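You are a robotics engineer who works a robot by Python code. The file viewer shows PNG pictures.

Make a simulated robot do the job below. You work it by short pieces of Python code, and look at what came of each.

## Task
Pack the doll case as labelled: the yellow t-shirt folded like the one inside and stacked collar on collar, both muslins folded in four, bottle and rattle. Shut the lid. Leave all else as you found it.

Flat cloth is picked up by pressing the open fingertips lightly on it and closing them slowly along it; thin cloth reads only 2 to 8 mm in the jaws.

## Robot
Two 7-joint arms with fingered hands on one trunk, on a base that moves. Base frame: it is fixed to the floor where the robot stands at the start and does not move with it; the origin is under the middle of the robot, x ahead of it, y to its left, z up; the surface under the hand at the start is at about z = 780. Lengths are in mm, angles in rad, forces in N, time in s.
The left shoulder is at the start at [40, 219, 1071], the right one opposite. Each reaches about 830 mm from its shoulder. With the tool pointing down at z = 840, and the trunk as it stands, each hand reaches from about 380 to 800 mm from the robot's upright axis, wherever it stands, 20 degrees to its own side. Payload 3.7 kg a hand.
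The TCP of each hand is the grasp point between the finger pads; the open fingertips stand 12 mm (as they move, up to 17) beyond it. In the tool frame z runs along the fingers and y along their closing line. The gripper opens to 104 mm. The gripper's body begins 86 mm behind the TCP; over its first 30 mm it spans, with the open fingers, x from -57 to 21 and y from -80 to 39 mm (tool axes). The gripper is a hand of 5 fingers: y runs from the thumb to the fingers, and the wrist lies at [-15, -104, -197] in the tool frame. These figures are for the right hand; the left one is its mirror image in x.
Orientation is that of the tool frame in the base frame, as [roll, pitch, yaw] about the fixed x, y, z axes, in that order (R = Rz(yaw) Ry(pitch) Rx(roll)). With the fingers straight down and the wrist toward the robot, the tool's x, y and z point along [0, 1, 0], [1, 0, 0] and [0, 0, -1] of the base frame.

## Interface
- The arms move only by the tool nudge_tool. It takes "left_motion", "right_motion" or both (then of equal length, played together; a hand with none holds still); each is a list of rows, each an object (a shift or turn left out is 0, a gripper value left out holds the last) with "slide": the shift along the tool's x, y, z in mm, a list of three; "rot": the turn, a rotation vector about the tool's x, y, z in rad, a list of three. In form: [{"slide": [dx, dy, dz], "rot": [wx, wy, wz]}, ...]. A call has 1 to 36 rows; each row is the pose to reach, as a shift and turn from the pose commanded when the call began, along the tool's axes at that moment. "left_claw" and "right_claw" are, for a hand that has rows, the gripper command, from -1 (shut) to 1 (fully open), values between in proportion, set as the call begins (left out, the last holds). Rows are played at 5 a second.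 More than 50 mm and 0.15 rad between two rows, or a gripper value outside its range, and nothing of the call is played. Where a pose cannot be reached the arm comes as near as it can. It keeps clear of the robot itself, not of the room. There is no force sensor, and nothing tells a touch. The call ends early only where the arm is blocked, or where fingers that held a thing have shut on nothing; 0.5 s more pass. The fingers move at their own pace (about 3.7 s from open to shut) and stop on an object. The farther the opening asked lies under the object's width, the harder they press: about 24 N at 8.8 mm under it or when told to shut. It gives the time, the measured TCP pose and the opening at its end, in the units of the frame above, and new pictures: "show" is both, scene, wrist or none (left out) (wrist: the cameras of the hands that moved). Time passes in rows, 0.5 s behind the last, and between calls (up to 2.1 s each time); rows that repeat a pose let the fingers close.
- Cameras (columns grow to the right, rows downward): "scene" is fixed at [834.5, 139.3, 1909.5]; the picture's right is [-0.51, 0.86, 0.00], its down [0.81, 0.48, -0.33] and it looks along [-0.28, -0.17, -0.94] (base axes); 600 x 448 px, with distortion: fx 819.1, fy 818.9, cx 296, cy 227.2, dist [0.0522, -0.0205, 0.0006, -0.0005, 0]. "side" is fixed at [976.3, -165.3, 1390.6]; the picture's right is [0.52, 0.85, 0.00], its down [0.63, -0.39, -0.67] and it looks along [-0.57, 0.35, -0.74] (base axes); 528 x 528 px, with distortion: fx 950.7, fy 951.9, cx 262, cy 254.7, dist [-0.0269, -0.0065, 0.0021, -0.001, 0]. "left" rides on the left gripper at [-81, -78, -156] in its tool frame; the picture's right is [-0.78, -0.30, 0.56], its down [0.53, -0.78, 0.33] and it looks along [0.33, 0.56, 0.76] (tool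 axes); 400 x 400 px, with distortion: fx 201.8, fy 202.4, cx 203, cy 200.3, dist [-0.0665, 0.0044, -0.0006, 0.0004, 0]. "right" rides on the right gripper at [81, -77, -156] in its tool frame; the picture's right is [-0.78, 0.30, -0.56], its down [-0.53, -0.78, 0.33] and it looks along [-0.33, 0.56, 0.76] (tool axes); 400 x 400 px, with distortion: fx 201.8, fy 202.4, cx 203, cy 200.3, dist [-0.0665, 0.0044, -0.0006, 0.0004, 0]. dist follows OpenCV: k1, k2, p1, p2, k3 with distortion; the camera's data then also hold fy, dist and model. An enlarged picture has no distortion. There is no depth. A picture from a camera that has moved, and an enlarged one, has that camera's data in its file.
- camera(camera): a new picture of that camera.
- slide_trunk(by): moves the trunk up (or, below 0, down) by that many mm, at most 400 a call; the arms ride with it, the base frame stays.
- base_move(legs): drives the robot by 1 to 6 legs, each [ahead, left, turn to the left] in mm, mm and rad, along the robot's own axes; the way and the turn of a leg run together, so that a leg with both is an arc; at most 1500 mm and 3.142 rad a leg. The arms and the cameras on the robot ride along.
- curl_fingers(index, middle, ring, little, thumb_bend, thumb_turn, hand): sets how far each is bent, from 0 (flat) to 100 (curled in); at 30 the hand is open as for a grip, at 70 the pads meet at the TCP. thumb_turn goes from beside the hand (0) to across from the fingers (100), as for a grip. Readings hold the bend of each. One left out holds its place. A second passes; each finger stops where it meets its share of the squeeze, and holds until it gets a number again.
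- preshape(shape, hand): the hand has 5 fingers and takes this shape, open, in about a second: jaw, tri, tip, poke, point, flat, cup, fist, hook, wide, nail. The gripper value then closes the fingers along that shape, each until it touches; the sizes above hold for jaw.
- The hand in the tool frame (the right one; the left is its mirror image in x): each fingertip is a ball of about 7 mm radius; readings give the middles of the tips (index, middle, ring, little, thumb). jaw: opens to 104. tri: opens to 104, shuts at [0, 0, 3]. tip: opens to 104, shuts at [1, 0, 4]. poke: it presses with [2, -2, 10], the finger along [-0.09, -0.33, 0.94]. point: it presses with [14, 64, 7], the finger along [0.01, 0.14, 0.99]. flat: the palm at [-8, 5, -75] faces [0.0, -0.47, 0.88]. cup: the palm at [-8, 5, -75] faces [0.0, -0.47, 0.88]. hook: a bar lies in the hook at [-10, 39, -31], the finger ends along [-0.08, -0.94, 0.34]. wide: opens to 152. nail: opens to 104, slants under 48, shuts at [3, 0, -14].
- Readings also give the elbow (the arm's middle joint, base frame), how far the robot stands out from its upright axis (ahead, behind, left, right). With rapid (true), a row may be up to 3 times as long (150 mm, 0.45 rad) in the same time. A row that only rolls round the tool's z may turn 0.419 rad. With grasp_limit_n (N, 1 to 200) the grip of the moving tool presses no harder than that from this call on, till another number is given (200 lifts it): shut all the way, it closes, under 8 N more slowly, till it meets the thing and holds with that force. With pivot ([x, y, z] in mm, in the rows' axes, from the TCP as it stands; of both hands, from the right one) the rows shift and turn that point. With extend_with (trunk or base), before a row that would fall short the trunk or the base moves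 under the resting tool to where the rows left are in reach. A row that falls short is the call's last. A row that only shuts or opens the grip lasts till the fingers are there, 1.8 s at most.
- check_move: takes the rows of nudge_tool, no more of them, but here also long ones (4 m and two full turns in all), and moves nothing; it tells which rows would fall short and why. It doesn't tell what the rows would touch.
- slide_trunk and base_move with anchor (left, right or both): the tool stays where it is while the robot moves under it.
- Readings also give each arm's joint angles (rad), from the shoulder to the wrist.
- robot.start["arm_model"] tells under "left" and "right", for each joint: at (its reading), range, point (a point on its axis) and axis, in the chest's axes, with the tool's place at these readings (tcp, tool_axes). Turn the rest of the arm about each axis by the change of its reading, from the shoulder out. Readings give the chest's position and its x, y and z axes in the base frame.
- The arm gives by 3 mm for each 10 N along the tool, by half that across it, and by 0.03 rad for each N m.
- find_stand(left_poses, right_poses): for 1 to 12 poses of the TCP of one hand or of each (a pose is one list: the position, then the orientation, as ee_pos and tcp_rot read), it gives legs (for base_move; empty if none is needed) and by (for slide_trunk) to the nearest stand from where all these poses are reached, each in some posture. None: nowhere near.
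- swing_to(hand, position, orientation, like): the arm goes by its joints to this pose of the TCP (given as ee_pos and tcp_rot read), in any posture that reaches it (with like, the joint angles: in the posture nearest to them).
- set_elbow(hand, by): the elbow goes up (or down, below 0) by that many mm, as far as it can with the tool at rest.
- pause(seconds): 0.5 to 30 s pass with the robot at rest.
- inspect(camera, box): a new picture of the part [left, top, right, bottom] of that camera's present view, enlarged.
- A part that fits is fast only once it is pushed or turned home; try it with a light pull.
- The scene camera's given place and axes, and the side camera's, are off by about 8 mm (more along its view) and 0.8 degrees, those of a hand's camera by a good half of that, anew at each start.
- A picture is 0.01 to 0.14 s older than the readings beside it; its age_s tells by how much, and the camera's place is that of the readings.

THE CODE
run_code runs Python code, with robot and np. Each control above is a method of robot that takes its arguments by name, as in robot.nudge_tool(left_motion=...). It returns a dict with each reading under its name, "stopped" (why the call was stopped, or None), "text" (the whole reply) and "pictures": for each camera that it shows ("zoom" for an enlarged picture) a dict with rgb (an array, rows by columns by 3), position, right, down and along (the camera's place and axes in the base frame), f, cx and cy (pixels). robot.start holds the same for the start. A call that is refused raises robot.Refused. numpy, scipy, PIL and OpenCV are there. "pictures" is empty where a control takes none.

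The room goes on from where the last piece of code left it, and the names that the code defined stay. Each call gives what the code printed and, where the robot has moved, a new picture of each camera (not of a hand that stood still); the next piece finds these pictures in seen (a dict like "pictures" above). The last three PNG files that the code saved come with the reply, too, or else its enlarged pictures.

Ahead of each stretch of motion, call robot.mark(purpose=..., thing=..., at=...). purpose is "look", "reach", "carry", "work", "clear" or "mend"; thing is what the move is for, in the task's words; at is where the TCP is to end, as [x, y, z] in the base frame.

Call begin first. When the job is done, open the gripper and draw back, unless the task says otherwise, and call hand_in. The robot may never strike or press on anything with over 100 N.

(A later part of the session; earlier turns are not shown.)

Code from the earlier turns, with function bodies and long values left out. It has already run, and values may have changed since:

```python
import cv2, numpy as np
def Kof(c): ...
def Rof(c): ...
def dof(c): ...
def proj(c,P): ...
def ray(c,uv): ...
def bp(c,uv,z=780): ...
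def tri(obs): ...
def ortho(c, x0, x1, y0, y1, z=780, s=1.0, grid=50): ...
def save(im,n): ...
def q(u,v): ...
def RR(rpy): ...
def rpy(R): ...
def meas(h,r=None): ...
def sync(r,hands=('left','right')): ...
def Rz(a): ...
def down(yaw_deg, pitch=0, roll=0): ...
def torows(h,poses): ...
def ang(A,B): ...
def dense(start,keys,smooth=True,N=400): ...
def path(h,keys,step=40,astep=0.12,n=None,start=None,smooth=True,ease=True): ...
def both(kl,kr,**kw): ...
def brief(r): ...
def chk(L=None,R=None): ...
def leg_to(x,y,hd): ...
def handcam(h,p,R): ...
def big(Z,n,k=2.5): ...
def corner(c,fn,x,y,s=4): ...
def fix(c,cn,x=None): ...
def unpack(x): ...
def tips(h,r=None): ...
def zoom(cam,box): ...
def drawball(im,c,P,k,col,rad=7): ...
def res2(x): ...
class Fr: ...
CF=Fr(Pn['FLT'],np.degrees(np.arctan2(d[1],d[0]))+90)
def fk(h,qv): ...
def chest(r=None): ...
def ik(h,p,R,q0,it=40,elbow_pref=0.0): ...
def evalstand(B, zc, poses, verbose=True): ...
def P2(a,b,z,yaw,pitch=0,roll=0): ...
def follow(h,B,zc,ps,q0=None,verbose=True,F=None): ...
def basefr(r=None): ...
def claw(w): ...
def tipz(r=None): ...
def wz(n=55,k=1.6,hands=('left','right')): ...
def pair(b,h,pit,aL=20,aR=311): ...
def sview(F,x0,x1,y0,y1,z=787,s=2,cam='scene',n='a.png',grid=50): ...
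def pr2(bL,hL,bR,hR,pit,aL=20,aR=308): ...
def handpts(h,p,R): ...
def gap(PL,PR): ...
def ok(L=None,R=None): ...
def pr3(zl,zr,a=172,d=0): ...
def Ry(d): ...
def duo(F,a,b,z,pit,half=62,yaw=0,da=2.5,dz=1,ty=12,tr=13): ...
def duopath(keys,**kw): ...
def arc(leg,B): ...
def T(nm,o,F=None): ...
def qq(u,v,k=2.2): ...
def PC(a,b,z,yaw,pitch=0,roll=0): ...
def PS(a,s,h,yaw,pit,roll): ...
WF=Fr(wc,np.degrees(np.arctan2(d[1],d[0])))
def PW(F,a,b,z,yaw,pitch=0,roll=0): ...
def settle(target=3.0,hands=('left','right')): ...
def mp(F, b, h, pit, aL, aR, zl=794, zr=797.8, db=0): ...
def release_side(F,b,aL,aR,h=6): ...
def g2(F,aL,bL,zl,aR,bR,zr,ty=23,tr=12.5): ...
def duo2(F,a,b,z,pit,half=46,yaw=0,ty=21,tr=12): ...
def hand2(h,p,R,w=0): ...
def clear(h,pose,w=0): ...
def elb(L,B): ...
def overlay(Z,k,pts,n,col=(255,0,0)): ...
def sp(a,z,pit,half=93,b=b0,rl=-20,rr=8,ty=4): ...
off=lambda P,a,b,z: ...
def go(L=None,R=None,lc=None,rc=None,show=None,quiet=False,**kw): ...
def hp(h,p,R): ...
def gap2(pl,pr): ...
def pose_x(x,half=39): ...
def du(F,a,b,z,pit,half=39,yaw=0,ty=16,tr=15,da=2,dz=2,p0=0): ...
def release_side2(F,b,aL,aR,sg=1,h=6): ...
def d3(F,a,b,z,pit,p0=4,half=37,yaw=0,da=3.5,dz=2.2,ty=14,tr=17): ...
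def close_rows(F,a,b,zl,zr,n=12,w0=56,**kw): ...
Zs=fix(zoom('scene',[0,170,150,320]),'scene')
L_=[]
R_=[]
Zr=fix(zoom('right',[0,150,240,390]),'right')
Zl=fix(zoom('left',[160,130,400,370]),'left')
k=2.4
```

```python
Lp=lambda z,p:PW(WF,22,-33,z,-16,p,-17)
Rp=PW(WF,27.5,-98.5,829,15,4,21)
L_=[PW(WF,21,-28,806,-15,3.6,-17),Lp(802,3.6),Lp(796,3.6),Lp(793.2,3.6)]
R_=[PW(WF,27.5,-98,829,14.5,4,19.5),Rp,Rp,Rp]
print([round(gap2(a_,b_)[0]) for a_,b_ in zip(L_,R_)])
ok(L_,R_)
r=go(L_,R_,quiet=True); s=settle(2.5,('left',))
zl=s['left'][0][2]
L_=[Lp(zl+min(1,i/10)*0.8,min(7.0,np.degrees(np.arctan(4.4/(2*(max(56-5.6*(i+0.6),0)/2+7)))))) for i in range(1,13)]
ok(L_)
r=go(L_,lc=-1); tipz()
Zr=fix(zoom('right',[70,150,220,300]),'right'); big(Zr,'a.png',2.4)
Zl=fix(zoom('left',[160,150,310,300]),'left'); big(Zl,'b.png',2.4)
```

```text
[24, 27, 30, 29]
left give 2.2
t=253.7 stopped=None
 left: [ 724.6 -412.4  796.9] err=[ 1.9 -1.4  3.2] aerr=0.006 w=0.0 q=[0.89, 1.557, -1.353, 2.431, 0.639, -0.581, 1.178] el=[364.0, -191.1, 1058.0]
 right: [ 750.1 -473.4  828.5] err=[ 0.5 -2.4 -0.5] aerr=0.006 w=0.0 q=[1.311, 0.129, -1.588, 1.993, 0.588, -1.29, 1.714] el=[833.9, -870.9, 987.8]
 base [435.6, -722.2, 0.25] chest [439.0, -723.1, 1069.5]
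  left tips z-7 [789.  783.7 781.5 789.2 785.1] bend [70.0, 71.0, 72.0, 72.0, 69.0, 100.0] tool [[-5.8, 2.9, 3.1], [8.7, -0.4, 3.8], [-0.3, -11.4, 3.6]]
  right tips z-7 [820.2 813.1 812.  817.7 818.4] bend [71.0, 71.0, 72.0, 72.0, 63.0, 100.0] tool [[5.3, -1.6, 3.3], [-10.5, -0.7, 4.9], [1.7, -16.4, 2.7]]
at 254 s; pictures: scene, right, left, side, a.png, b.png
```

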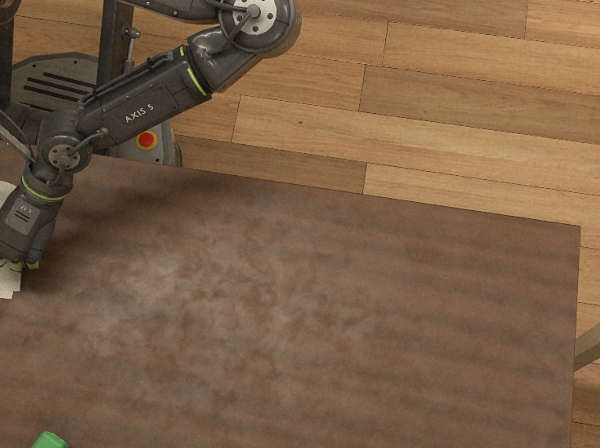

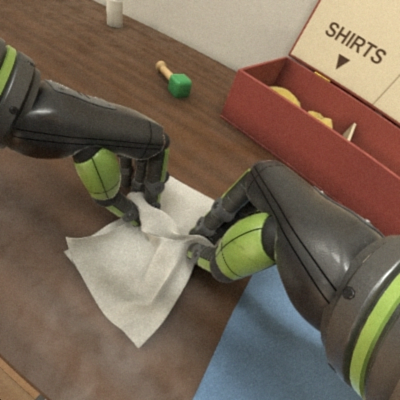

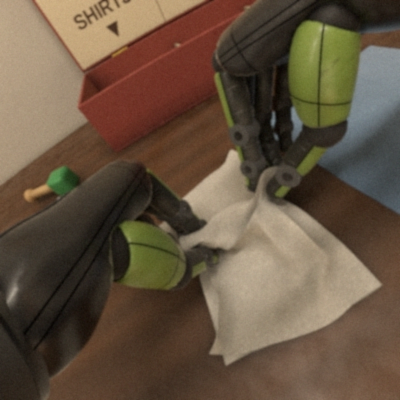

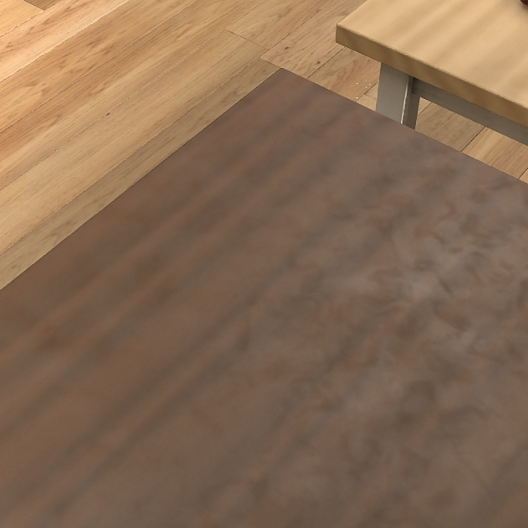

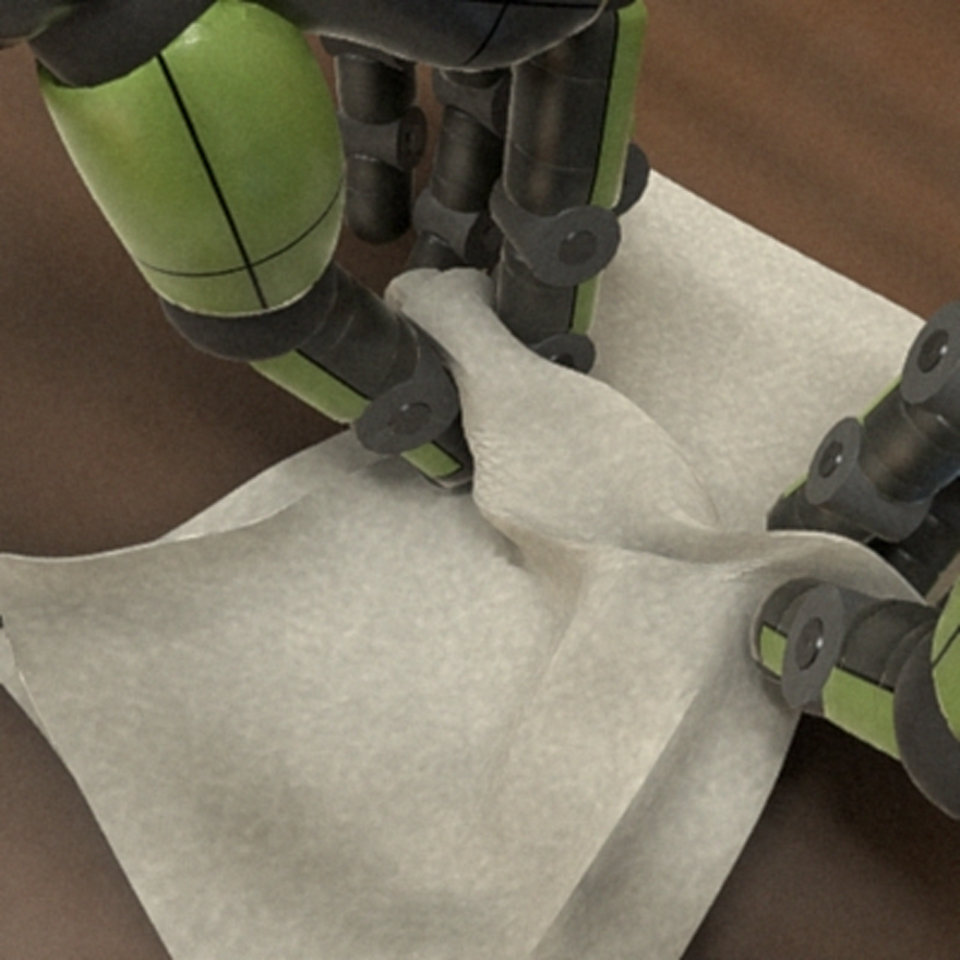

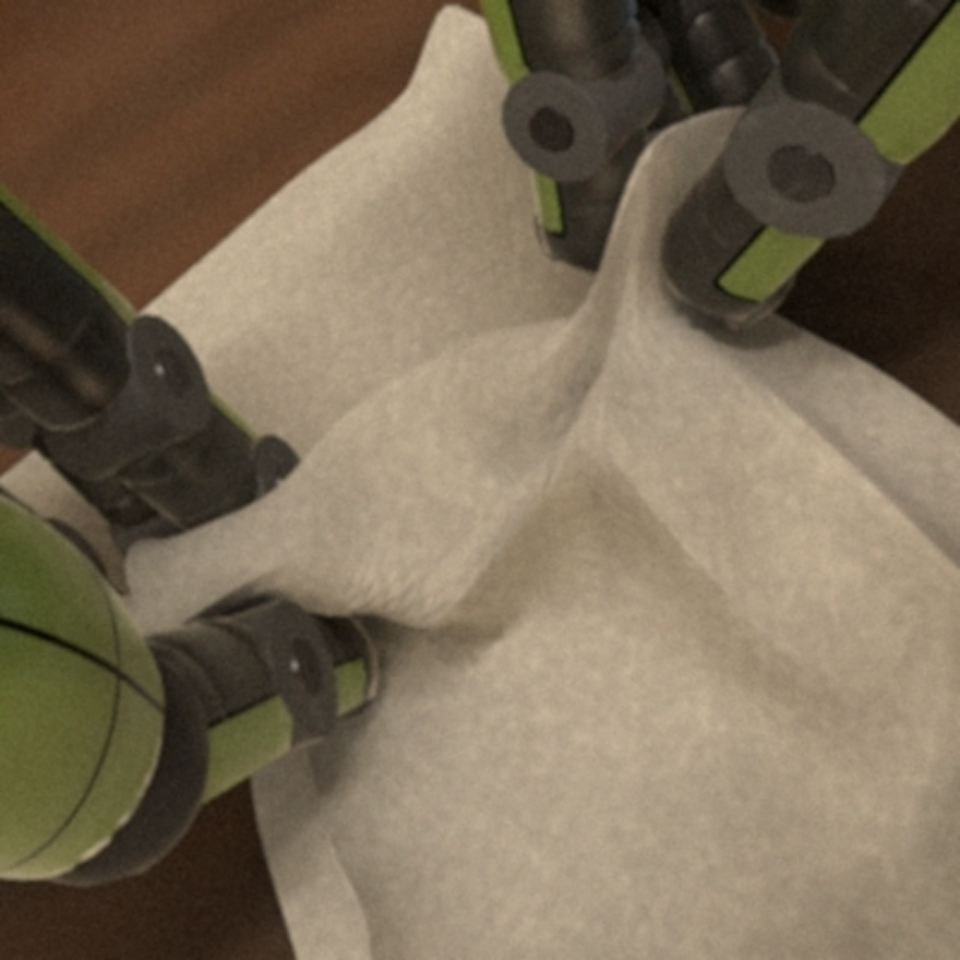

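```python
robot.mark(purpose='carry',thing='white muslin',at=[float(x) for x in WF.w(70,-90,945)])
def d4(F,a,b,z,pit,yaw=0,half=33,dz=10,da=3,tyl=16,tyr=15,trl=18,trr=20,p0=5):
    Rf=F.R@Rz(np.radians(yaw)); c=F.w(a,b,z); M=Rf@Ry(-pit)
    return ((c+Rf@np.array([-da,half,0])+M@np.array([0,0,-dz]),M@down(-tyl,p0,-trl)),(c+Rf@np.array([da,-half,0])+M@np.array([0,0,dz]),M@down(tyr,p0,trr)))
keys=[d4(WF,25,-66,835,0,dz=13),d4(WF,28,-68,885,0),d4(WF,50,-85,945,2)]
L_,R_=duopath(keys,step=24)
print([round(gap2(a_,b_)[0]) for a_,b_ in zip(L_,R_)],[round(np.linalg.norm(a_[0]-b_[0])) for a_,b_ in zip(L_,R_)])
ok(L_,R_)
r=go(L_,R_)
Zr=fix(zoom('right',[70,150,250,330]),'right'); big(Zr,'a.png',2.4)
Zl=fix(zoom('left',[150,150,330,330]),'left'); big(Zl,'b.png',2.4)
```

```text
[31, 32, 31, 30, 30, 29, 28, 27] [74, 74, 73, 72, 72, 71, 70, 69]
t=255.9 stopped=None
 left: [ 753.  -422.1  935.2] err=[ 0.1 -1.5  0.2] aerr=0.005 w=0.0 q=[1.18, 1.48, -0.998, 2.436, 1.314, -0.983, 0.932] el=[389.1, -186.9, 1062.0]
 right: [ 780.8 -483.   954.7] err=[ 1.  -1.9 -0.3] aerr=0.003 w=0.0 q=[1.529, 0.166, -1.351, 2.004, 0.88, -1.398, 1.576] el=[847.0, -880.1, 1060.9]
 base [435.6, -722.2, 0.25] chest [439.4, -722.8, 1069.2]
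at 257 s; pictures: scene, right, left, side, a.png, b.png
```

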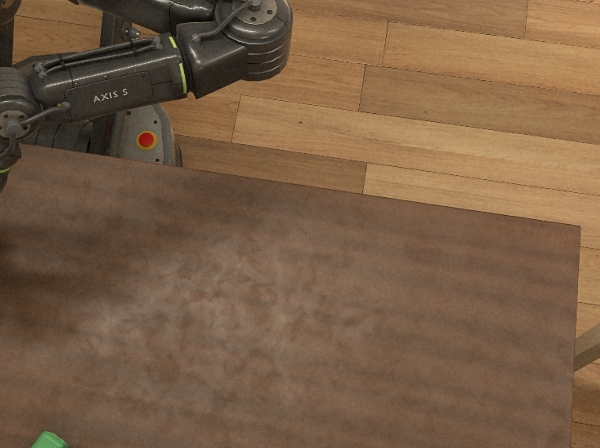

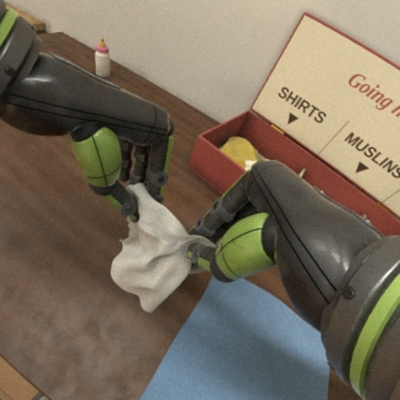

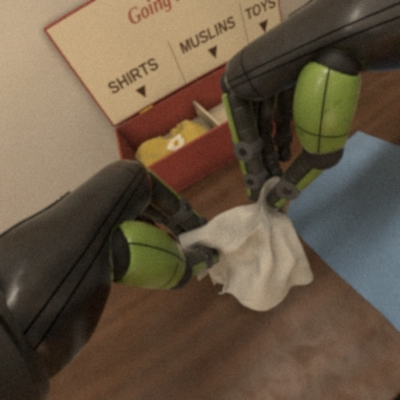

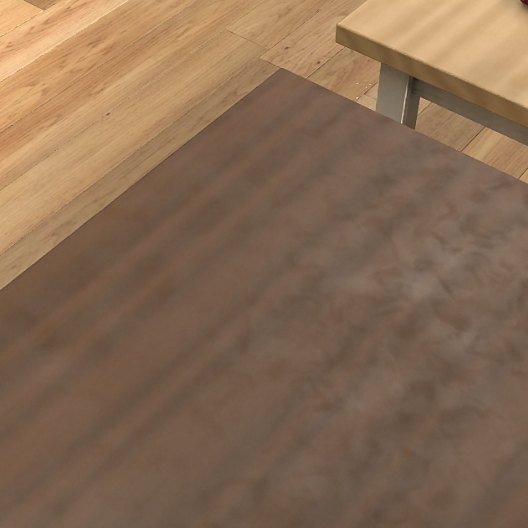

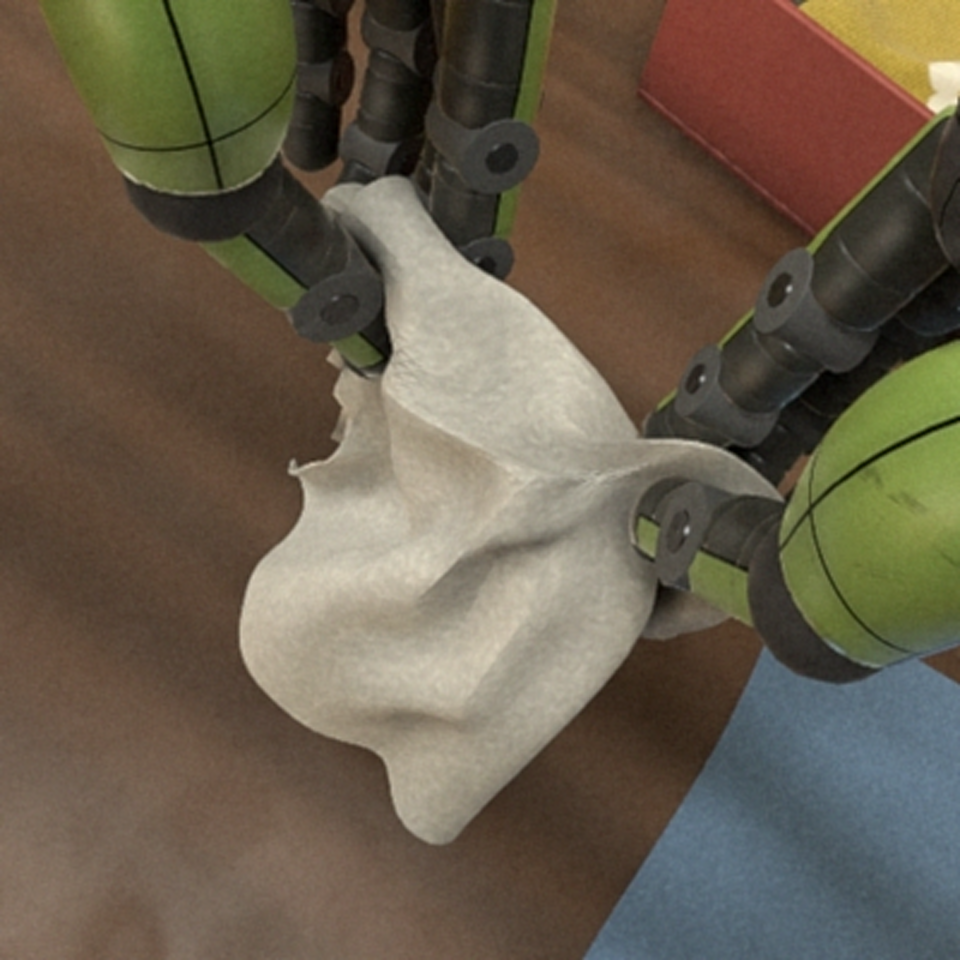

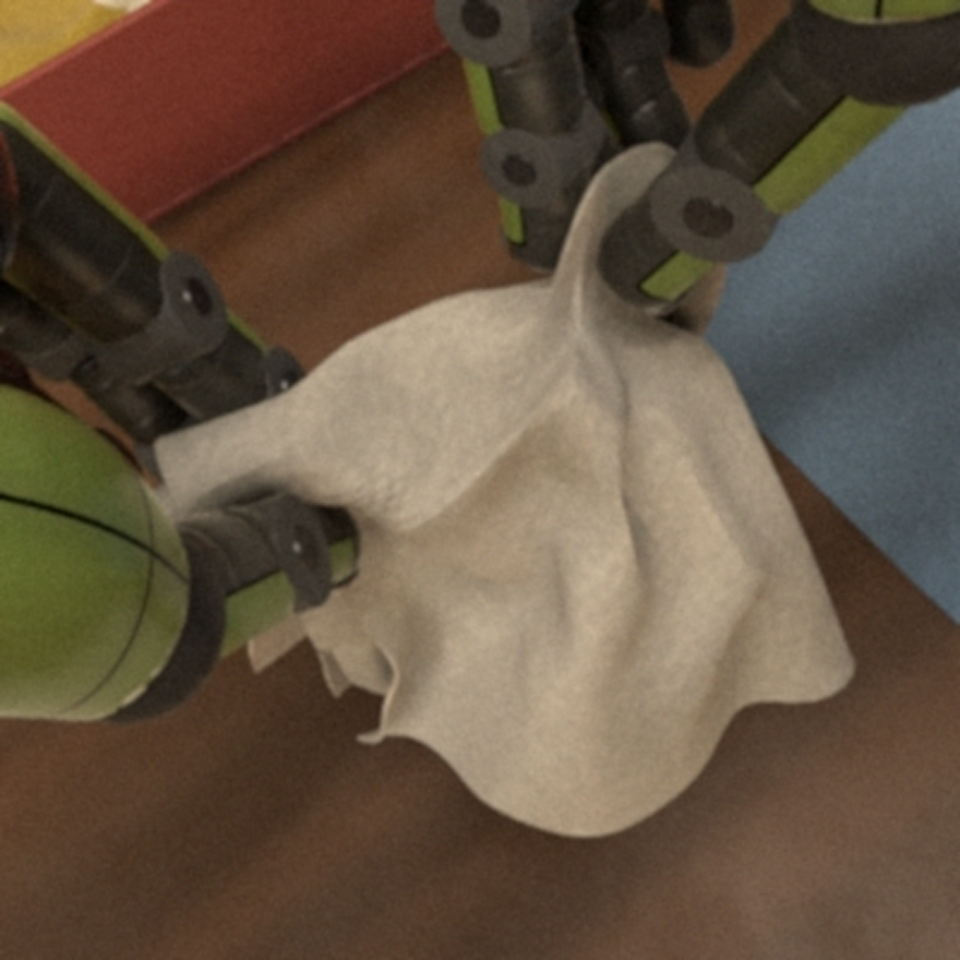

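```python
k=2.4
for nm,a_,b_ in (('nl corner',(291,468),(360,738)),('lobe1',(245,650),(570,835)),('valley',(380,755),(745,707)),('lobe2',(440,845),(853,668)),('far l',(335,438),(335,695)),('far l2',(328,358),(255,670)),('crestL',(380,185),(160,440)),('mid',(520,478),(575,385))):
    T(nm,[(Zr,qq(*a_,k)),(Zl,qq(*b_,k))],WF)
print([WF.l(t).round(0) for t in tips('left')],[WF.l(t).round(0) for t in tips('right')])
for half,ty,trl,trr in ((38,16,15,16),(39,14,16,17),(40,12,17,17),(40,18,13,14),(39,10,18,19)):
    k_=d4(WF,50,-85,945,2,half=half,tyl=ty,tyr=ty,trl=trl,trr=trr,dz=7); print(half,ty,trl,trr,round(gap2(*k_)[0]))
```

```text
nl corner [ 37.2 -31.  843.8] [2.5 2.5]
lobe1 [ -4.5 -57.2 848.7] [2.9 2.9]
valley [ -7.7 -98.9 862.7] [3.9 3.9]
lobe2 [ -13.2 -120.9  856.7] [4. 4.]
far l [ 53.6 -30.2 833.3] [3.6 3.6]
far l2 [ 61.1 -20.  857. ] [3.7 3.7]
crestL [ 51.2 -42.4 961.4] [1.9 1.9]
mid [ 23.5 -97.1 951.2] [3.5 3.5]
[array([ 47., -62., 934.]), array([ 49., -45., 928.]), array([ 55., -28., 927.]), array([ 61., -12., 934.]), array([ 36., -52., 931.])] [array([  50., -115.,  953.]), array([  55., -128.,  947.]), array([  59., -145.,  946.]), array([  67., -161.,  952.]), array([  37., -122.,  951.])]
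38 16 15 16 17
39 14 16 17 18
40 12 17 17 16
40 18 13 14 16
39 10 18 19 16
at 257 s; pictures: none, as the robot has not moved
```

```python
def d5(F,a,b,z,pit,yaw=0,half=38,dz=8,ty=15,trl=16,trr=16.5): return d4(F,a,b,z,pit,yaw=yaw,half=half,dz=dz,tyl=ty,tyr=ty,trl=trl,trr=trr,p0=4)
robot.mark(purpose='carry',thing='white muslin',at=[float(x) for x in CF.w(165,-325,960)])
keys=[d5(WF,140,-180,1000,9,yaw=-3,half=36,trl=17,trr=18),d5(CF,40,-315,1020,17),d5(CF,120,-325,1005,25),d5(CF,172,-325,955,31)]
L_,R_=duopath(keys,step=38)
print(len(L_),[round(gap2(a_,b_)[0]) for a_,b_ in zip(L_,R_)],[round(np.linalg.norm(a_[0]-b_[0])) for a_,b_ in zip(L_,R_)])
print([(clear('left',a_),clear('right',b_)) for a_,b_ in list(zip(L_,R_))[-3:]])
ok(L_,R_)
r=go(L_,R_)
Zr=fix(zoom('right',[60,140,260,340]),'right'); big(Zr,'a.png',2.4)
Zl=fix(zoom('left',[140,140,340,340]),'left'); big(Zl,'b.png',2.4)
```

```text
15 [26, 24, 22, 20, 19, 18, 18, 18, 17, 16, 16, 16, 16, 16, 16] [70, 71, 72, 73, 73, 74, 75, 76, 77, 78, 77, 77, 77, 77, 77]
[(('lid', 66), ('lid', 66)), (('lid', 43), ('lid', 45)), (('lid', 34), ('lid', 36))]
t=260.7 stopped=None
 left: [1192.4 -534.   947.8] err=[ 1.9 -2.7 -0.3] aerr=0.005 w=0.0 q=[1.395, 0.15, -1.175, 0.791, 0.962, -0.471, 0.333] el=[719.2, -396.8, 1023.0]
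 right: [1204.3 -609.   961.8] err=[ 1.5 -2.6 -0.1] aerr=0.003 w=0.0 q=[1.428, 0.379, -1.281, 1.031, 0.827, -0.524, 0.642] el=[847.0, -949.1, 1033.1]
 base [435.6, -722.2, 0.25] chest [442.4, -724.5, 1070.2]
at 261 s; pictures: scene, right, left, side, a.png, b.png
```

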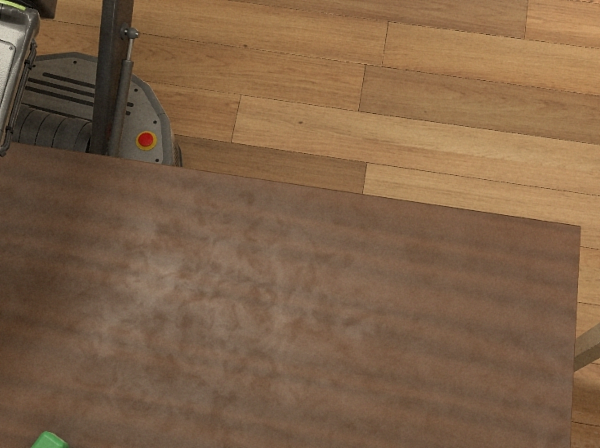

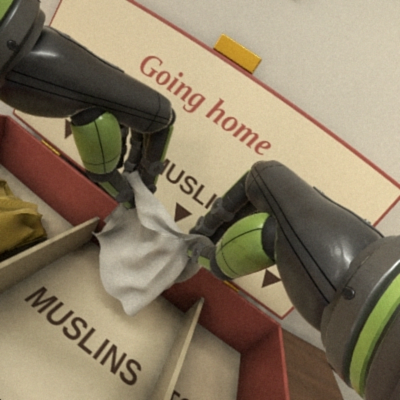

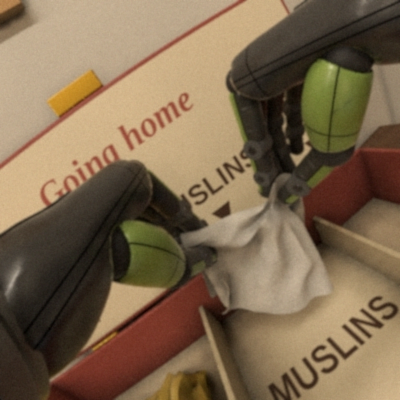

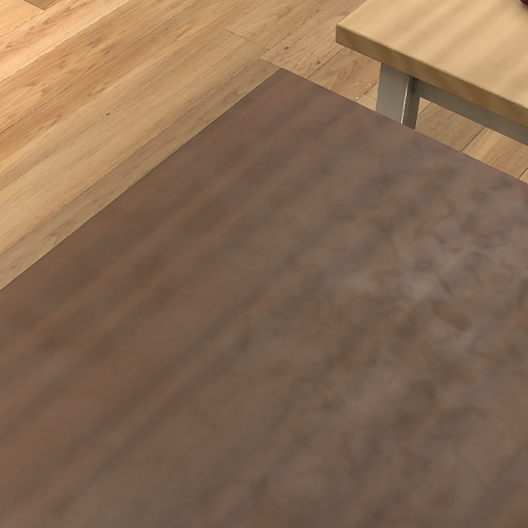

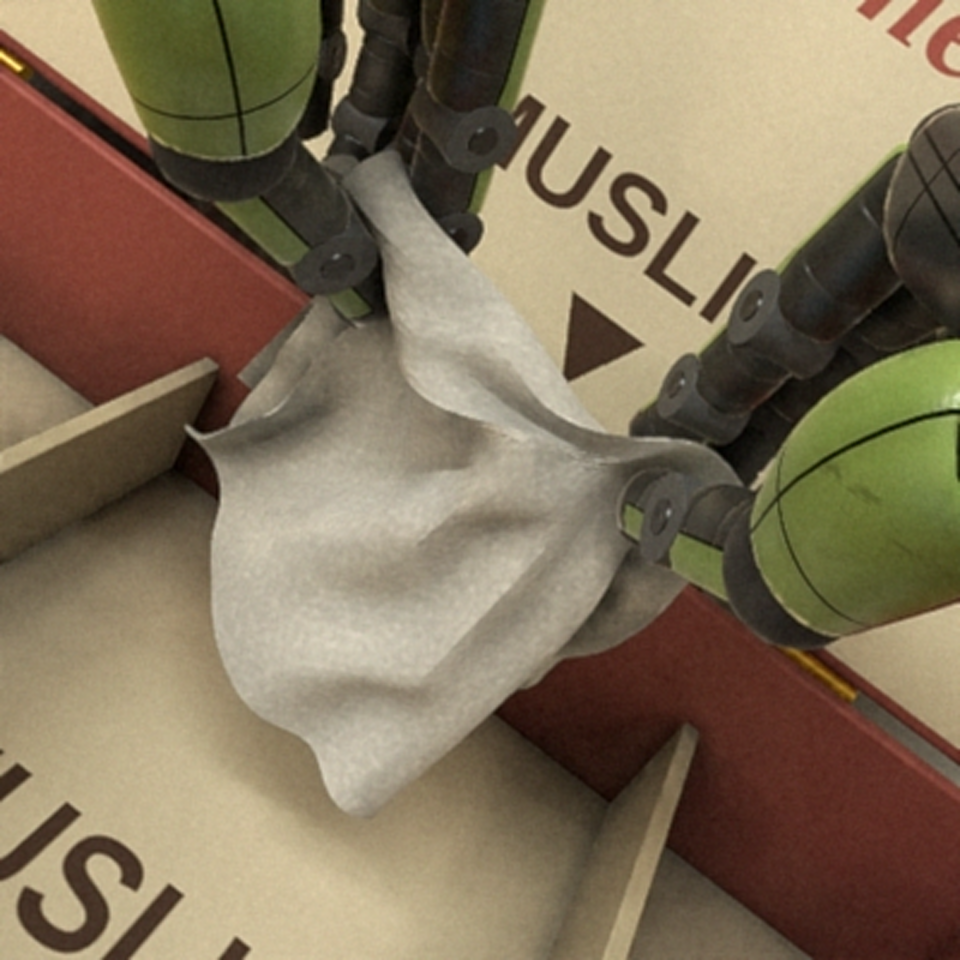

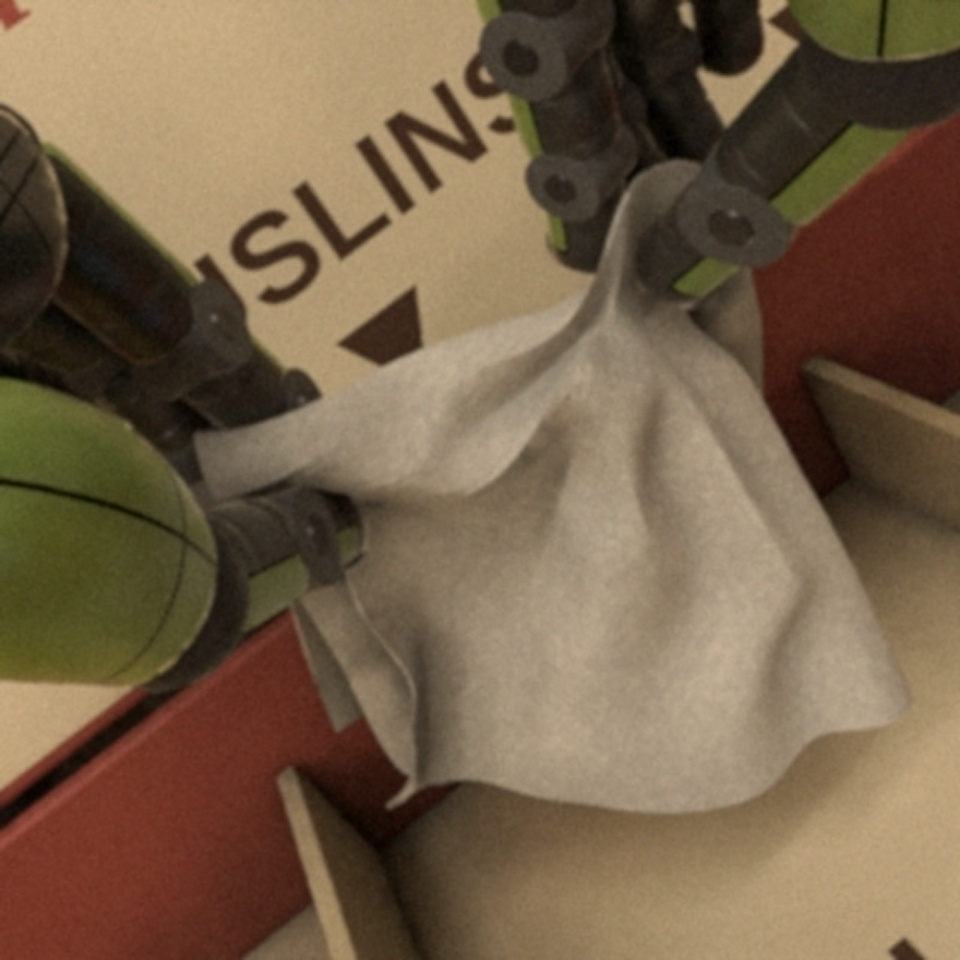

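```python
k=2.4
for nm,a_,b_ in (('nl corner',(187,428),(388,805)),('lobe1',(235,690),(690,812)),('valley',(308,738),(815,735)),('lobe2',(358,816),(911,705)),('far l',(238,378),(337,730)),('mid',(520,435),(575,380)),
                 ('div1 top back',(213,362),(290,770)),('div2 top back',(690,728),(812,363)),('floor bl',(175,472),(385,850)),('floor br',(607,802),(852,480))):
    T(nm,[(Zr,qq(*a_,k)),(Zl,qq(*b_,k))],CF)
print([CF.l(t).round(0) for t in tips('left')],[CF.l(t).round(0) for t in tips('right')])
```

```text
nl corner [ 177.3 -260.6  869.7] [3.9 3.9]
lobe1 [ 157.2 -313.   834.8] [2.9 2.9]
valley [ 132.1 -337.9  870.4] [4.2 4.2]
lobe2 [ 131.1 -355.7  862.4] [4.4 4.4]
far l [ 196.7 -257.7  876. ] [3.2 3.2]
mid [ 147.9 -337.9  950.1] [3.9 3.9]
div1 top back [ 224.9 -233.6  849. ] [3.6 3.6]
div2 top back [ 226.9 -422.1  848. ] [4. 4.]
floor bl [ 228.3 -236.5  799.1] [3.4 3.4]
floor br [ 229.7 -419.2  799.6] [4.3 4.3]
[array([ 177., -298.,  946.]), array([ 179., -281.,  944.]), array([ 185., -264.,  945.]), array([ 186., -248.,  955.]), array([ 167., -289.,  939.])] [array([ 171., -359.,  960.]), array([ 178., -376.,  957.]), array([ 181., -391.,  958.]), array([ 184., -407.,  968.]), array([ 161., -368.,  951.])]
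at 261 s; pictures: none, as the robot has not moved
```

```python
keys=[d5(CF,192,-325,935,40),d5(CF,192,-325,912,45),d5(CF,176,-325,899,45)]
L_,R_=duopath(keys,step=16,astep=0.08)
print(len(L_),[(clear('left',a_),clear('right',b_)) for a_,b_ in zip(L_,R_)])
B=basefr(); follow('left',B,1069,L_[-2:],F=CF); follow('right',B,1069,R_[-2:],F=CF)
ok(L_,R_)
r=go(L_,R_)
Zr=fix(zoom('right',[60,140,260,340]),'right'); big(Zr,'a.png',2.4)
Zl=fix(zoom('left',[140,140,340,340]),'left'); big(Zl,'b.png',2.4)
```

```text
6 [(('lid', 28), ('lid', 30)), (('lid', 18), ('lid', 22)), (('lid', 18), ('lid', 22)), (('lid', 19), ('lid', 24)), (('front', 29), ('lid', 34)), (('front', 25), ('front', 37))]
l [ 185. -287.  897.] err 0.0 marg 0.51 reach 585 [ 1.2   0.11 -1.06  0.72  0.48 -0.13  0.52] el [338. 235. 964.] wr [601. 105. 955.]
l [ 179. -287.  893.] err 0.0 marg 0.52 reach 579 [ 1.16  0.12 -1.01  0.78  0.42 -0.16  0.53] el [333. 240. 953.] wr [594. 106. 952.]
r [ 180. -363.  908.] err 0.0 marg 0.73 reach 555 [ 1.15  0.32 -1.06  1.    0.18 -0.27  0.87] el [ 322. -304.  955.] wr [ 581. -165.  966.]
r [ 173. -363.  905.] err 0.0 marg 0.74 reach 549 [ 1.12  0.34 -1.03  1.04  0.16 -0.3   0.87] el [ 318. -308.  947.] wr [ 574. -165.  963.]
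t=263.5 stopped=None
 left: [1196.7 -532.   893.5] err=[ 0.8 -1.7  0.2] aerr=0.003 w=0.0 q=[1.108, 0.105, -0.876, 0.824, 0.499, -0.204, 0.312] el=[699.1, -412.9, 941.0]
 right: [1205.6 -608.1  904.8] err=[ 0.4 -2.2  0.1] aerr=0.006 w=0.0 q=[1.096, 0.339, -0.983, 1.08, 0.187, -0.323, 0.805] el=[822.0, -945.1, 941.8]
 base [435.6, -722.2, 0.25] chest [442.2, -724.5, 1070.2]
at 264 s; pictures: scene, right, left, side, a.png, b.png
```

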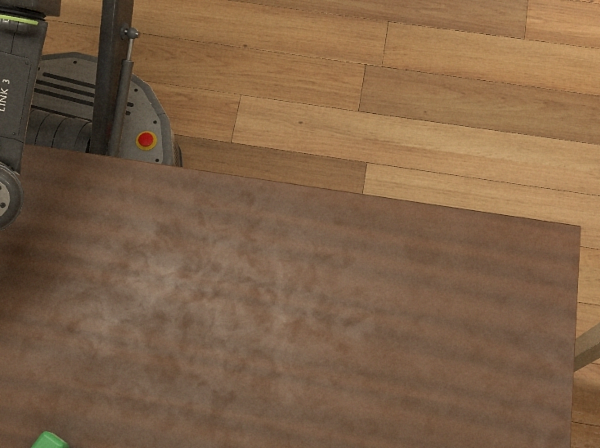

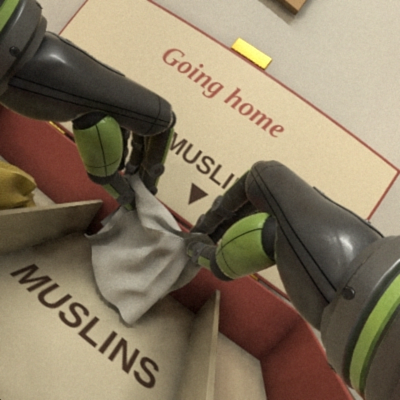

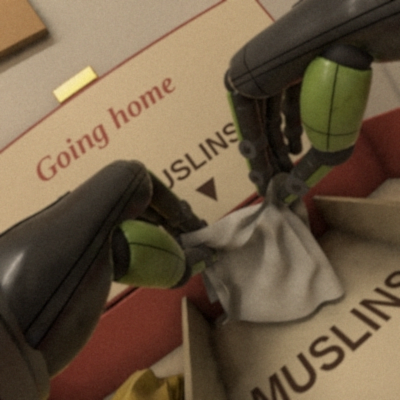

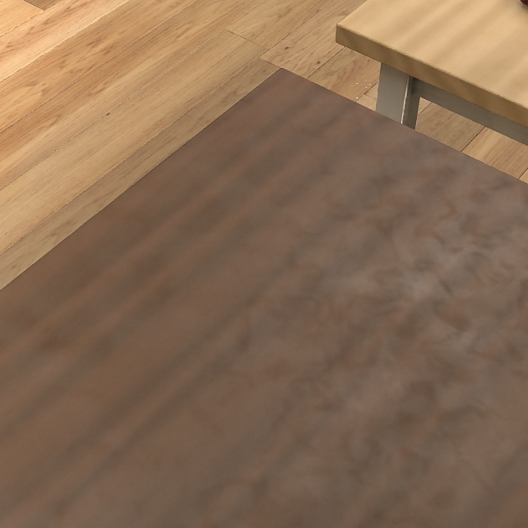

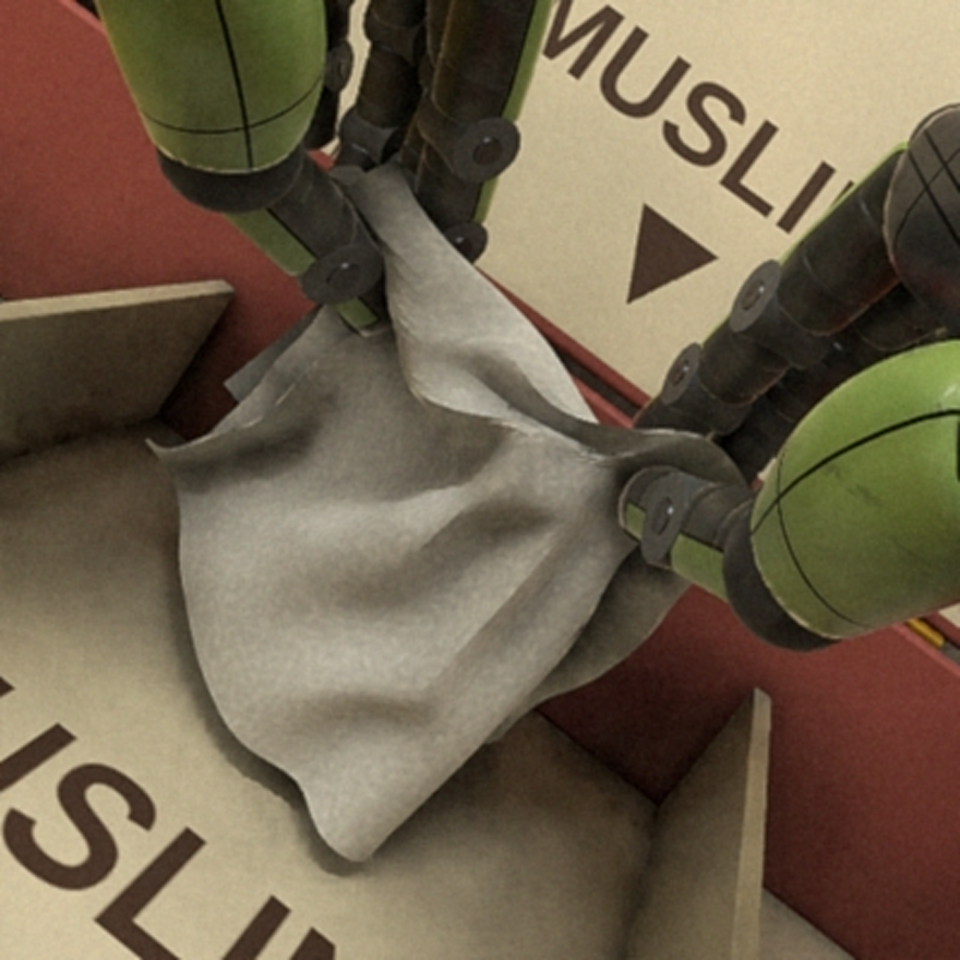

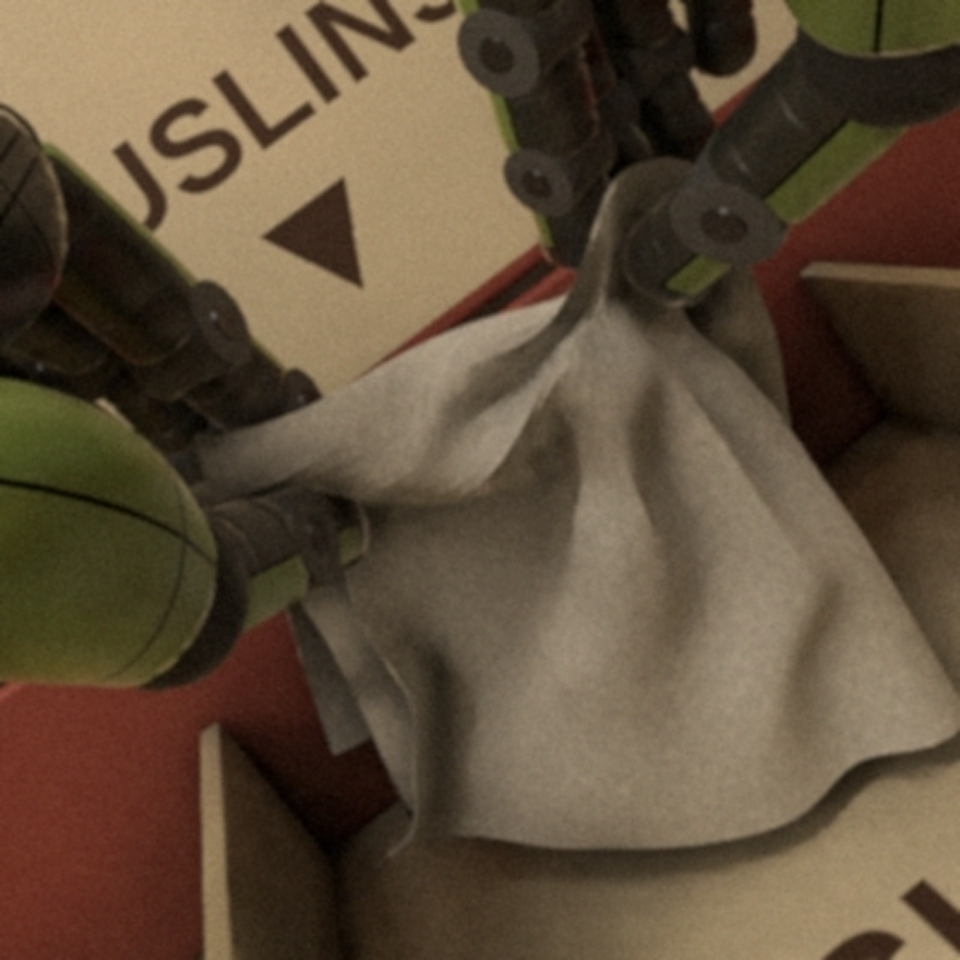

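```python
k=2.4
for nm,a_,b_ in (('nl corner',(148,440),(388,856)),('lobe1',(225,720),(740,835)),('valley',(298,785),(862,762)),('lobe2',(358,862),(965,725)),('far l',(224,383),(333,753)),('floor bl',(160,415),(338,875)),('floor br',(657,805),(888,418))):
    T(nm,[(Zr,qq(*a_,k)),(Zl,qq(*b_,k))],CF)
    print('    ',[CF.l(bp(Zr,qq(*a_,k),z)).round(0) for z in (793,800,810)],[CF.l(bp(Zl,qq(*b_,k),z)).round(0) for z in (789,796,806)])
print(CF.l(Zr['position']),CF.l(Zl['position']))
print([CF.l(t).round(0) for t in tips('left')],[CF.l(t).round(0) for t in tips('right')])
```

```text
nl corner [ 203.7 -252.2  805.9] [3.5 3.5]
     [array([ 229., -242.,  793.]), array([ 219., -247.,  800.]), array([ 204., -254.,  810.])] [array([ 221., -246.,  789.]), array([ 212., -249.,  796.]), array([ 198., -253.,  806.])]
lobe1 [ 176.9 -317.6  780.9] [3.2 3.2]
     [array([ 168., -320.,  793.]), array([ 160., -322.,  800.]), array([ 149., -324.,  810.])] [array([ 164., -316.,  789.]), array([ 157., -315.,  796.]), array([ 147., -314.,  806.])]
valley [ 157.9 -341.9  796.3] [3.6 3.6]
     [array([ 167., -342.,  793.]), array([ 159., -343.,  800.]), array([ 148., -344.,  810.])] [array([ 160., -342.,  789.]), array([ 153., -341.,  796.]), array([ 143., -338.,  806.])]
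lobe2 [ 157.  -361.4  791. ] [4.4 4.4]
     [array([ 161., -363.,  793.]), array([ 154., -362.,  800.]), array([ 143., -362.,  810.])] [array([ 153., -360.,  789.]), array([ 146., -357.,  796.]), array([ 137., -354.,  806.])]
far l [ 229.4 -250.1  818. ] [2.8 2.8]
     [array([ 280., -229.,  793.]), array([ 268., -234.,  800.]), array([ 250., -242.,  810.])] [array([ 274., -239.,  789.]), array([ 262., -242.,  796.]), array([ 244., -246.,  806.])]
floor bl [ 242.9 -230.1  785.4] [6.4 6.4]
     [array([ 242., -234.,  793.]), array([ 231., -240.,  800.]), array([ 216., -247.,  810.])] [array([ 227., -232.,  789.]), array([ 217., -235.,  796.]), array([ 203., -240.,  806.])]
floor br [ 242.  -425.5  789.3] [3.3 3.3]
     [array([ 242., -426.,  793.]), array([ 231., -423.,  800.]), array([ 216., -418.,  810.])] [array([ 237., -423.,  789.]), array([ 226., -418.,  796.]), array([ 212., -410.,  806.])]
[ -12.69497838 -357.23534001  955.63855636] [   7.33852988 -302.05612864  943.58353485]
[array([ 182., -297.,  893.]), array([ 184., -279.,  890.]), array([ 190., -263.,  893.]), array([ 188., -247.,  903.]), array([ 174., -288.,  883.])] [array([ 173., -359.,  905.]), array([ 180., -375.,  902.]), array([ 183., -391.,  904.]), array([ 184., -406.,  914.]), array([ 165., -367.,  893.])]
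at 264 s; pictures: none, as the robot has not moved
```

```python
for a_,z_ in ((160,889),(145,883),(135,876),(125,866),(120,855),(112,845),(105,835),(120,840),(130,845)):
    out=[]
    for p in (45,40,35,30,25,20,15,10):
        k_=d5(CF,a_,-325,z_,p,dz=6)
        cl_,cr_=clear('left',k_[0]),clear('right',k_[1]); out.append((p,min(cl_[1],cr_[1]),min(clear('left',k_[0],25)[1],clear('right',k_[1],25)[1])))
    print(a_,z_,out)
```

```text
160 889 [(45, 18, 18), (40, 31, 31), (35, 44, 41), (30, 46, 38), (25, 41, 35), (20, 37, 32), (15, 33, 27), (10, 29, 23)]
145 883 [(45, 12, 12), (40, 24, 24), (35, 35, 35), (30, 44, 44), (25, 43, 47), (20, 41, 47), (15, 39, 42), (10, 37, 38)]
135 876 [(45, 5, 5), (40, 16, 16), (35, 26, 26), (30, 37, 37), (25, 36, 42), (20, 34, 40), (15, 33, 38), (10, 31, 35)]
125 866 [(45, -5, -5), (40, 5, 5), (35, 15, 15), (30, 24, 24), (25, 27, 34), (20, 26, 32), (15, 24, 29), (10, 23, 27)]
120 855 [(45, -17, -17), (40, -7, -7), (35, 3, 3), (30, 12, 12), (25, 19, 22), (20, 17, 23), (15, 16, 21), (10, 15, 19)]
112 845 [(45, -27, -27), (40, -17, -17), (35, -8, -8), (30, 1, 1), (25, 10, 10), (20, 12, 17), (15, 12, 16), (10, 12, 15)]
105 835 [(45, -37, -37), (40, -28, -28), (35, -19, -19), (30, -10, -10), (25, -2, -2), (20, 7, 7), (15, 10, 13), (10, 9, 12)]
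120 840 [(45, -32, -32), (40, -22, -22), (35, -11, -11), (30, -1, -1), (25, 8, 8), (20, 11, 15), (15, 11, 15), (10, 10, 14)]
130 845 [(45, -26, -26), (40, -16, -16), (35, -5, -5), (30, 6, 6), (25, 13, 16), (20, 12, 17), (15, 12, 16), (10, 12, 15)]
at 264 s; pictures: none, as the robot has not moved
```

```python
robot.mark(purpose='carry',thing='white muslin',at=[float(x) for x in CF.w(110,-327,843)])
keys=[d5(CF,160,-326,890,43),d5(CF,142,-327,882,38,dz=7),d5(CF,125,-327,869,31,dz=7),d5(CF,114,-327,854,24,dz=6),d5(CF,108,-327,843,19,dz=6)]
L_,R_=duopath(keys,step=14,astep=0.08)
print(len(L_),[min(clear('left',a_)[1],clear('right',b_)[1]) for a_,b_ in zip(L_,R_)])
ok(L_,R_)
r=go(L_,R_)
Zr=fix(zoom('right',[60,120,280,340]),'right'); big(Zr,'a.png',2.4)
Zl=fix(zoom('left',[120,120,340,340]),'left'); big(Zl,'b.png',2.4)
```

```text
9 [24, 22, 25, 26, 26, 24, 21, 15, 14]
t=266.4 stopped=None
 left: [1126.4 -547.   836.9] err=[ 0.5 -1.1 -0.4] aerr=0.003 w=0.0 q=[1.07, 0.19, -0.885, 1.07, 0.703, -0.726, 0.363] el=[685.3, -389.0, 931.0]
 right: [1143.3 -621.8  848.9] err=[ 0.8 -1.7  0.2] aerr=0.003 w=0.0 q=[1.199, 0.449, -1.185, 1.234, 0.752, -0.665, 0.709] el=[830.0, -975.1, 970.1]
 base [435.6, -722.2, 0.25] chest [442.2, -724.3, 1069.9]
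at 266 s; pictures: scene, right, left, side, a.png, b.png
```

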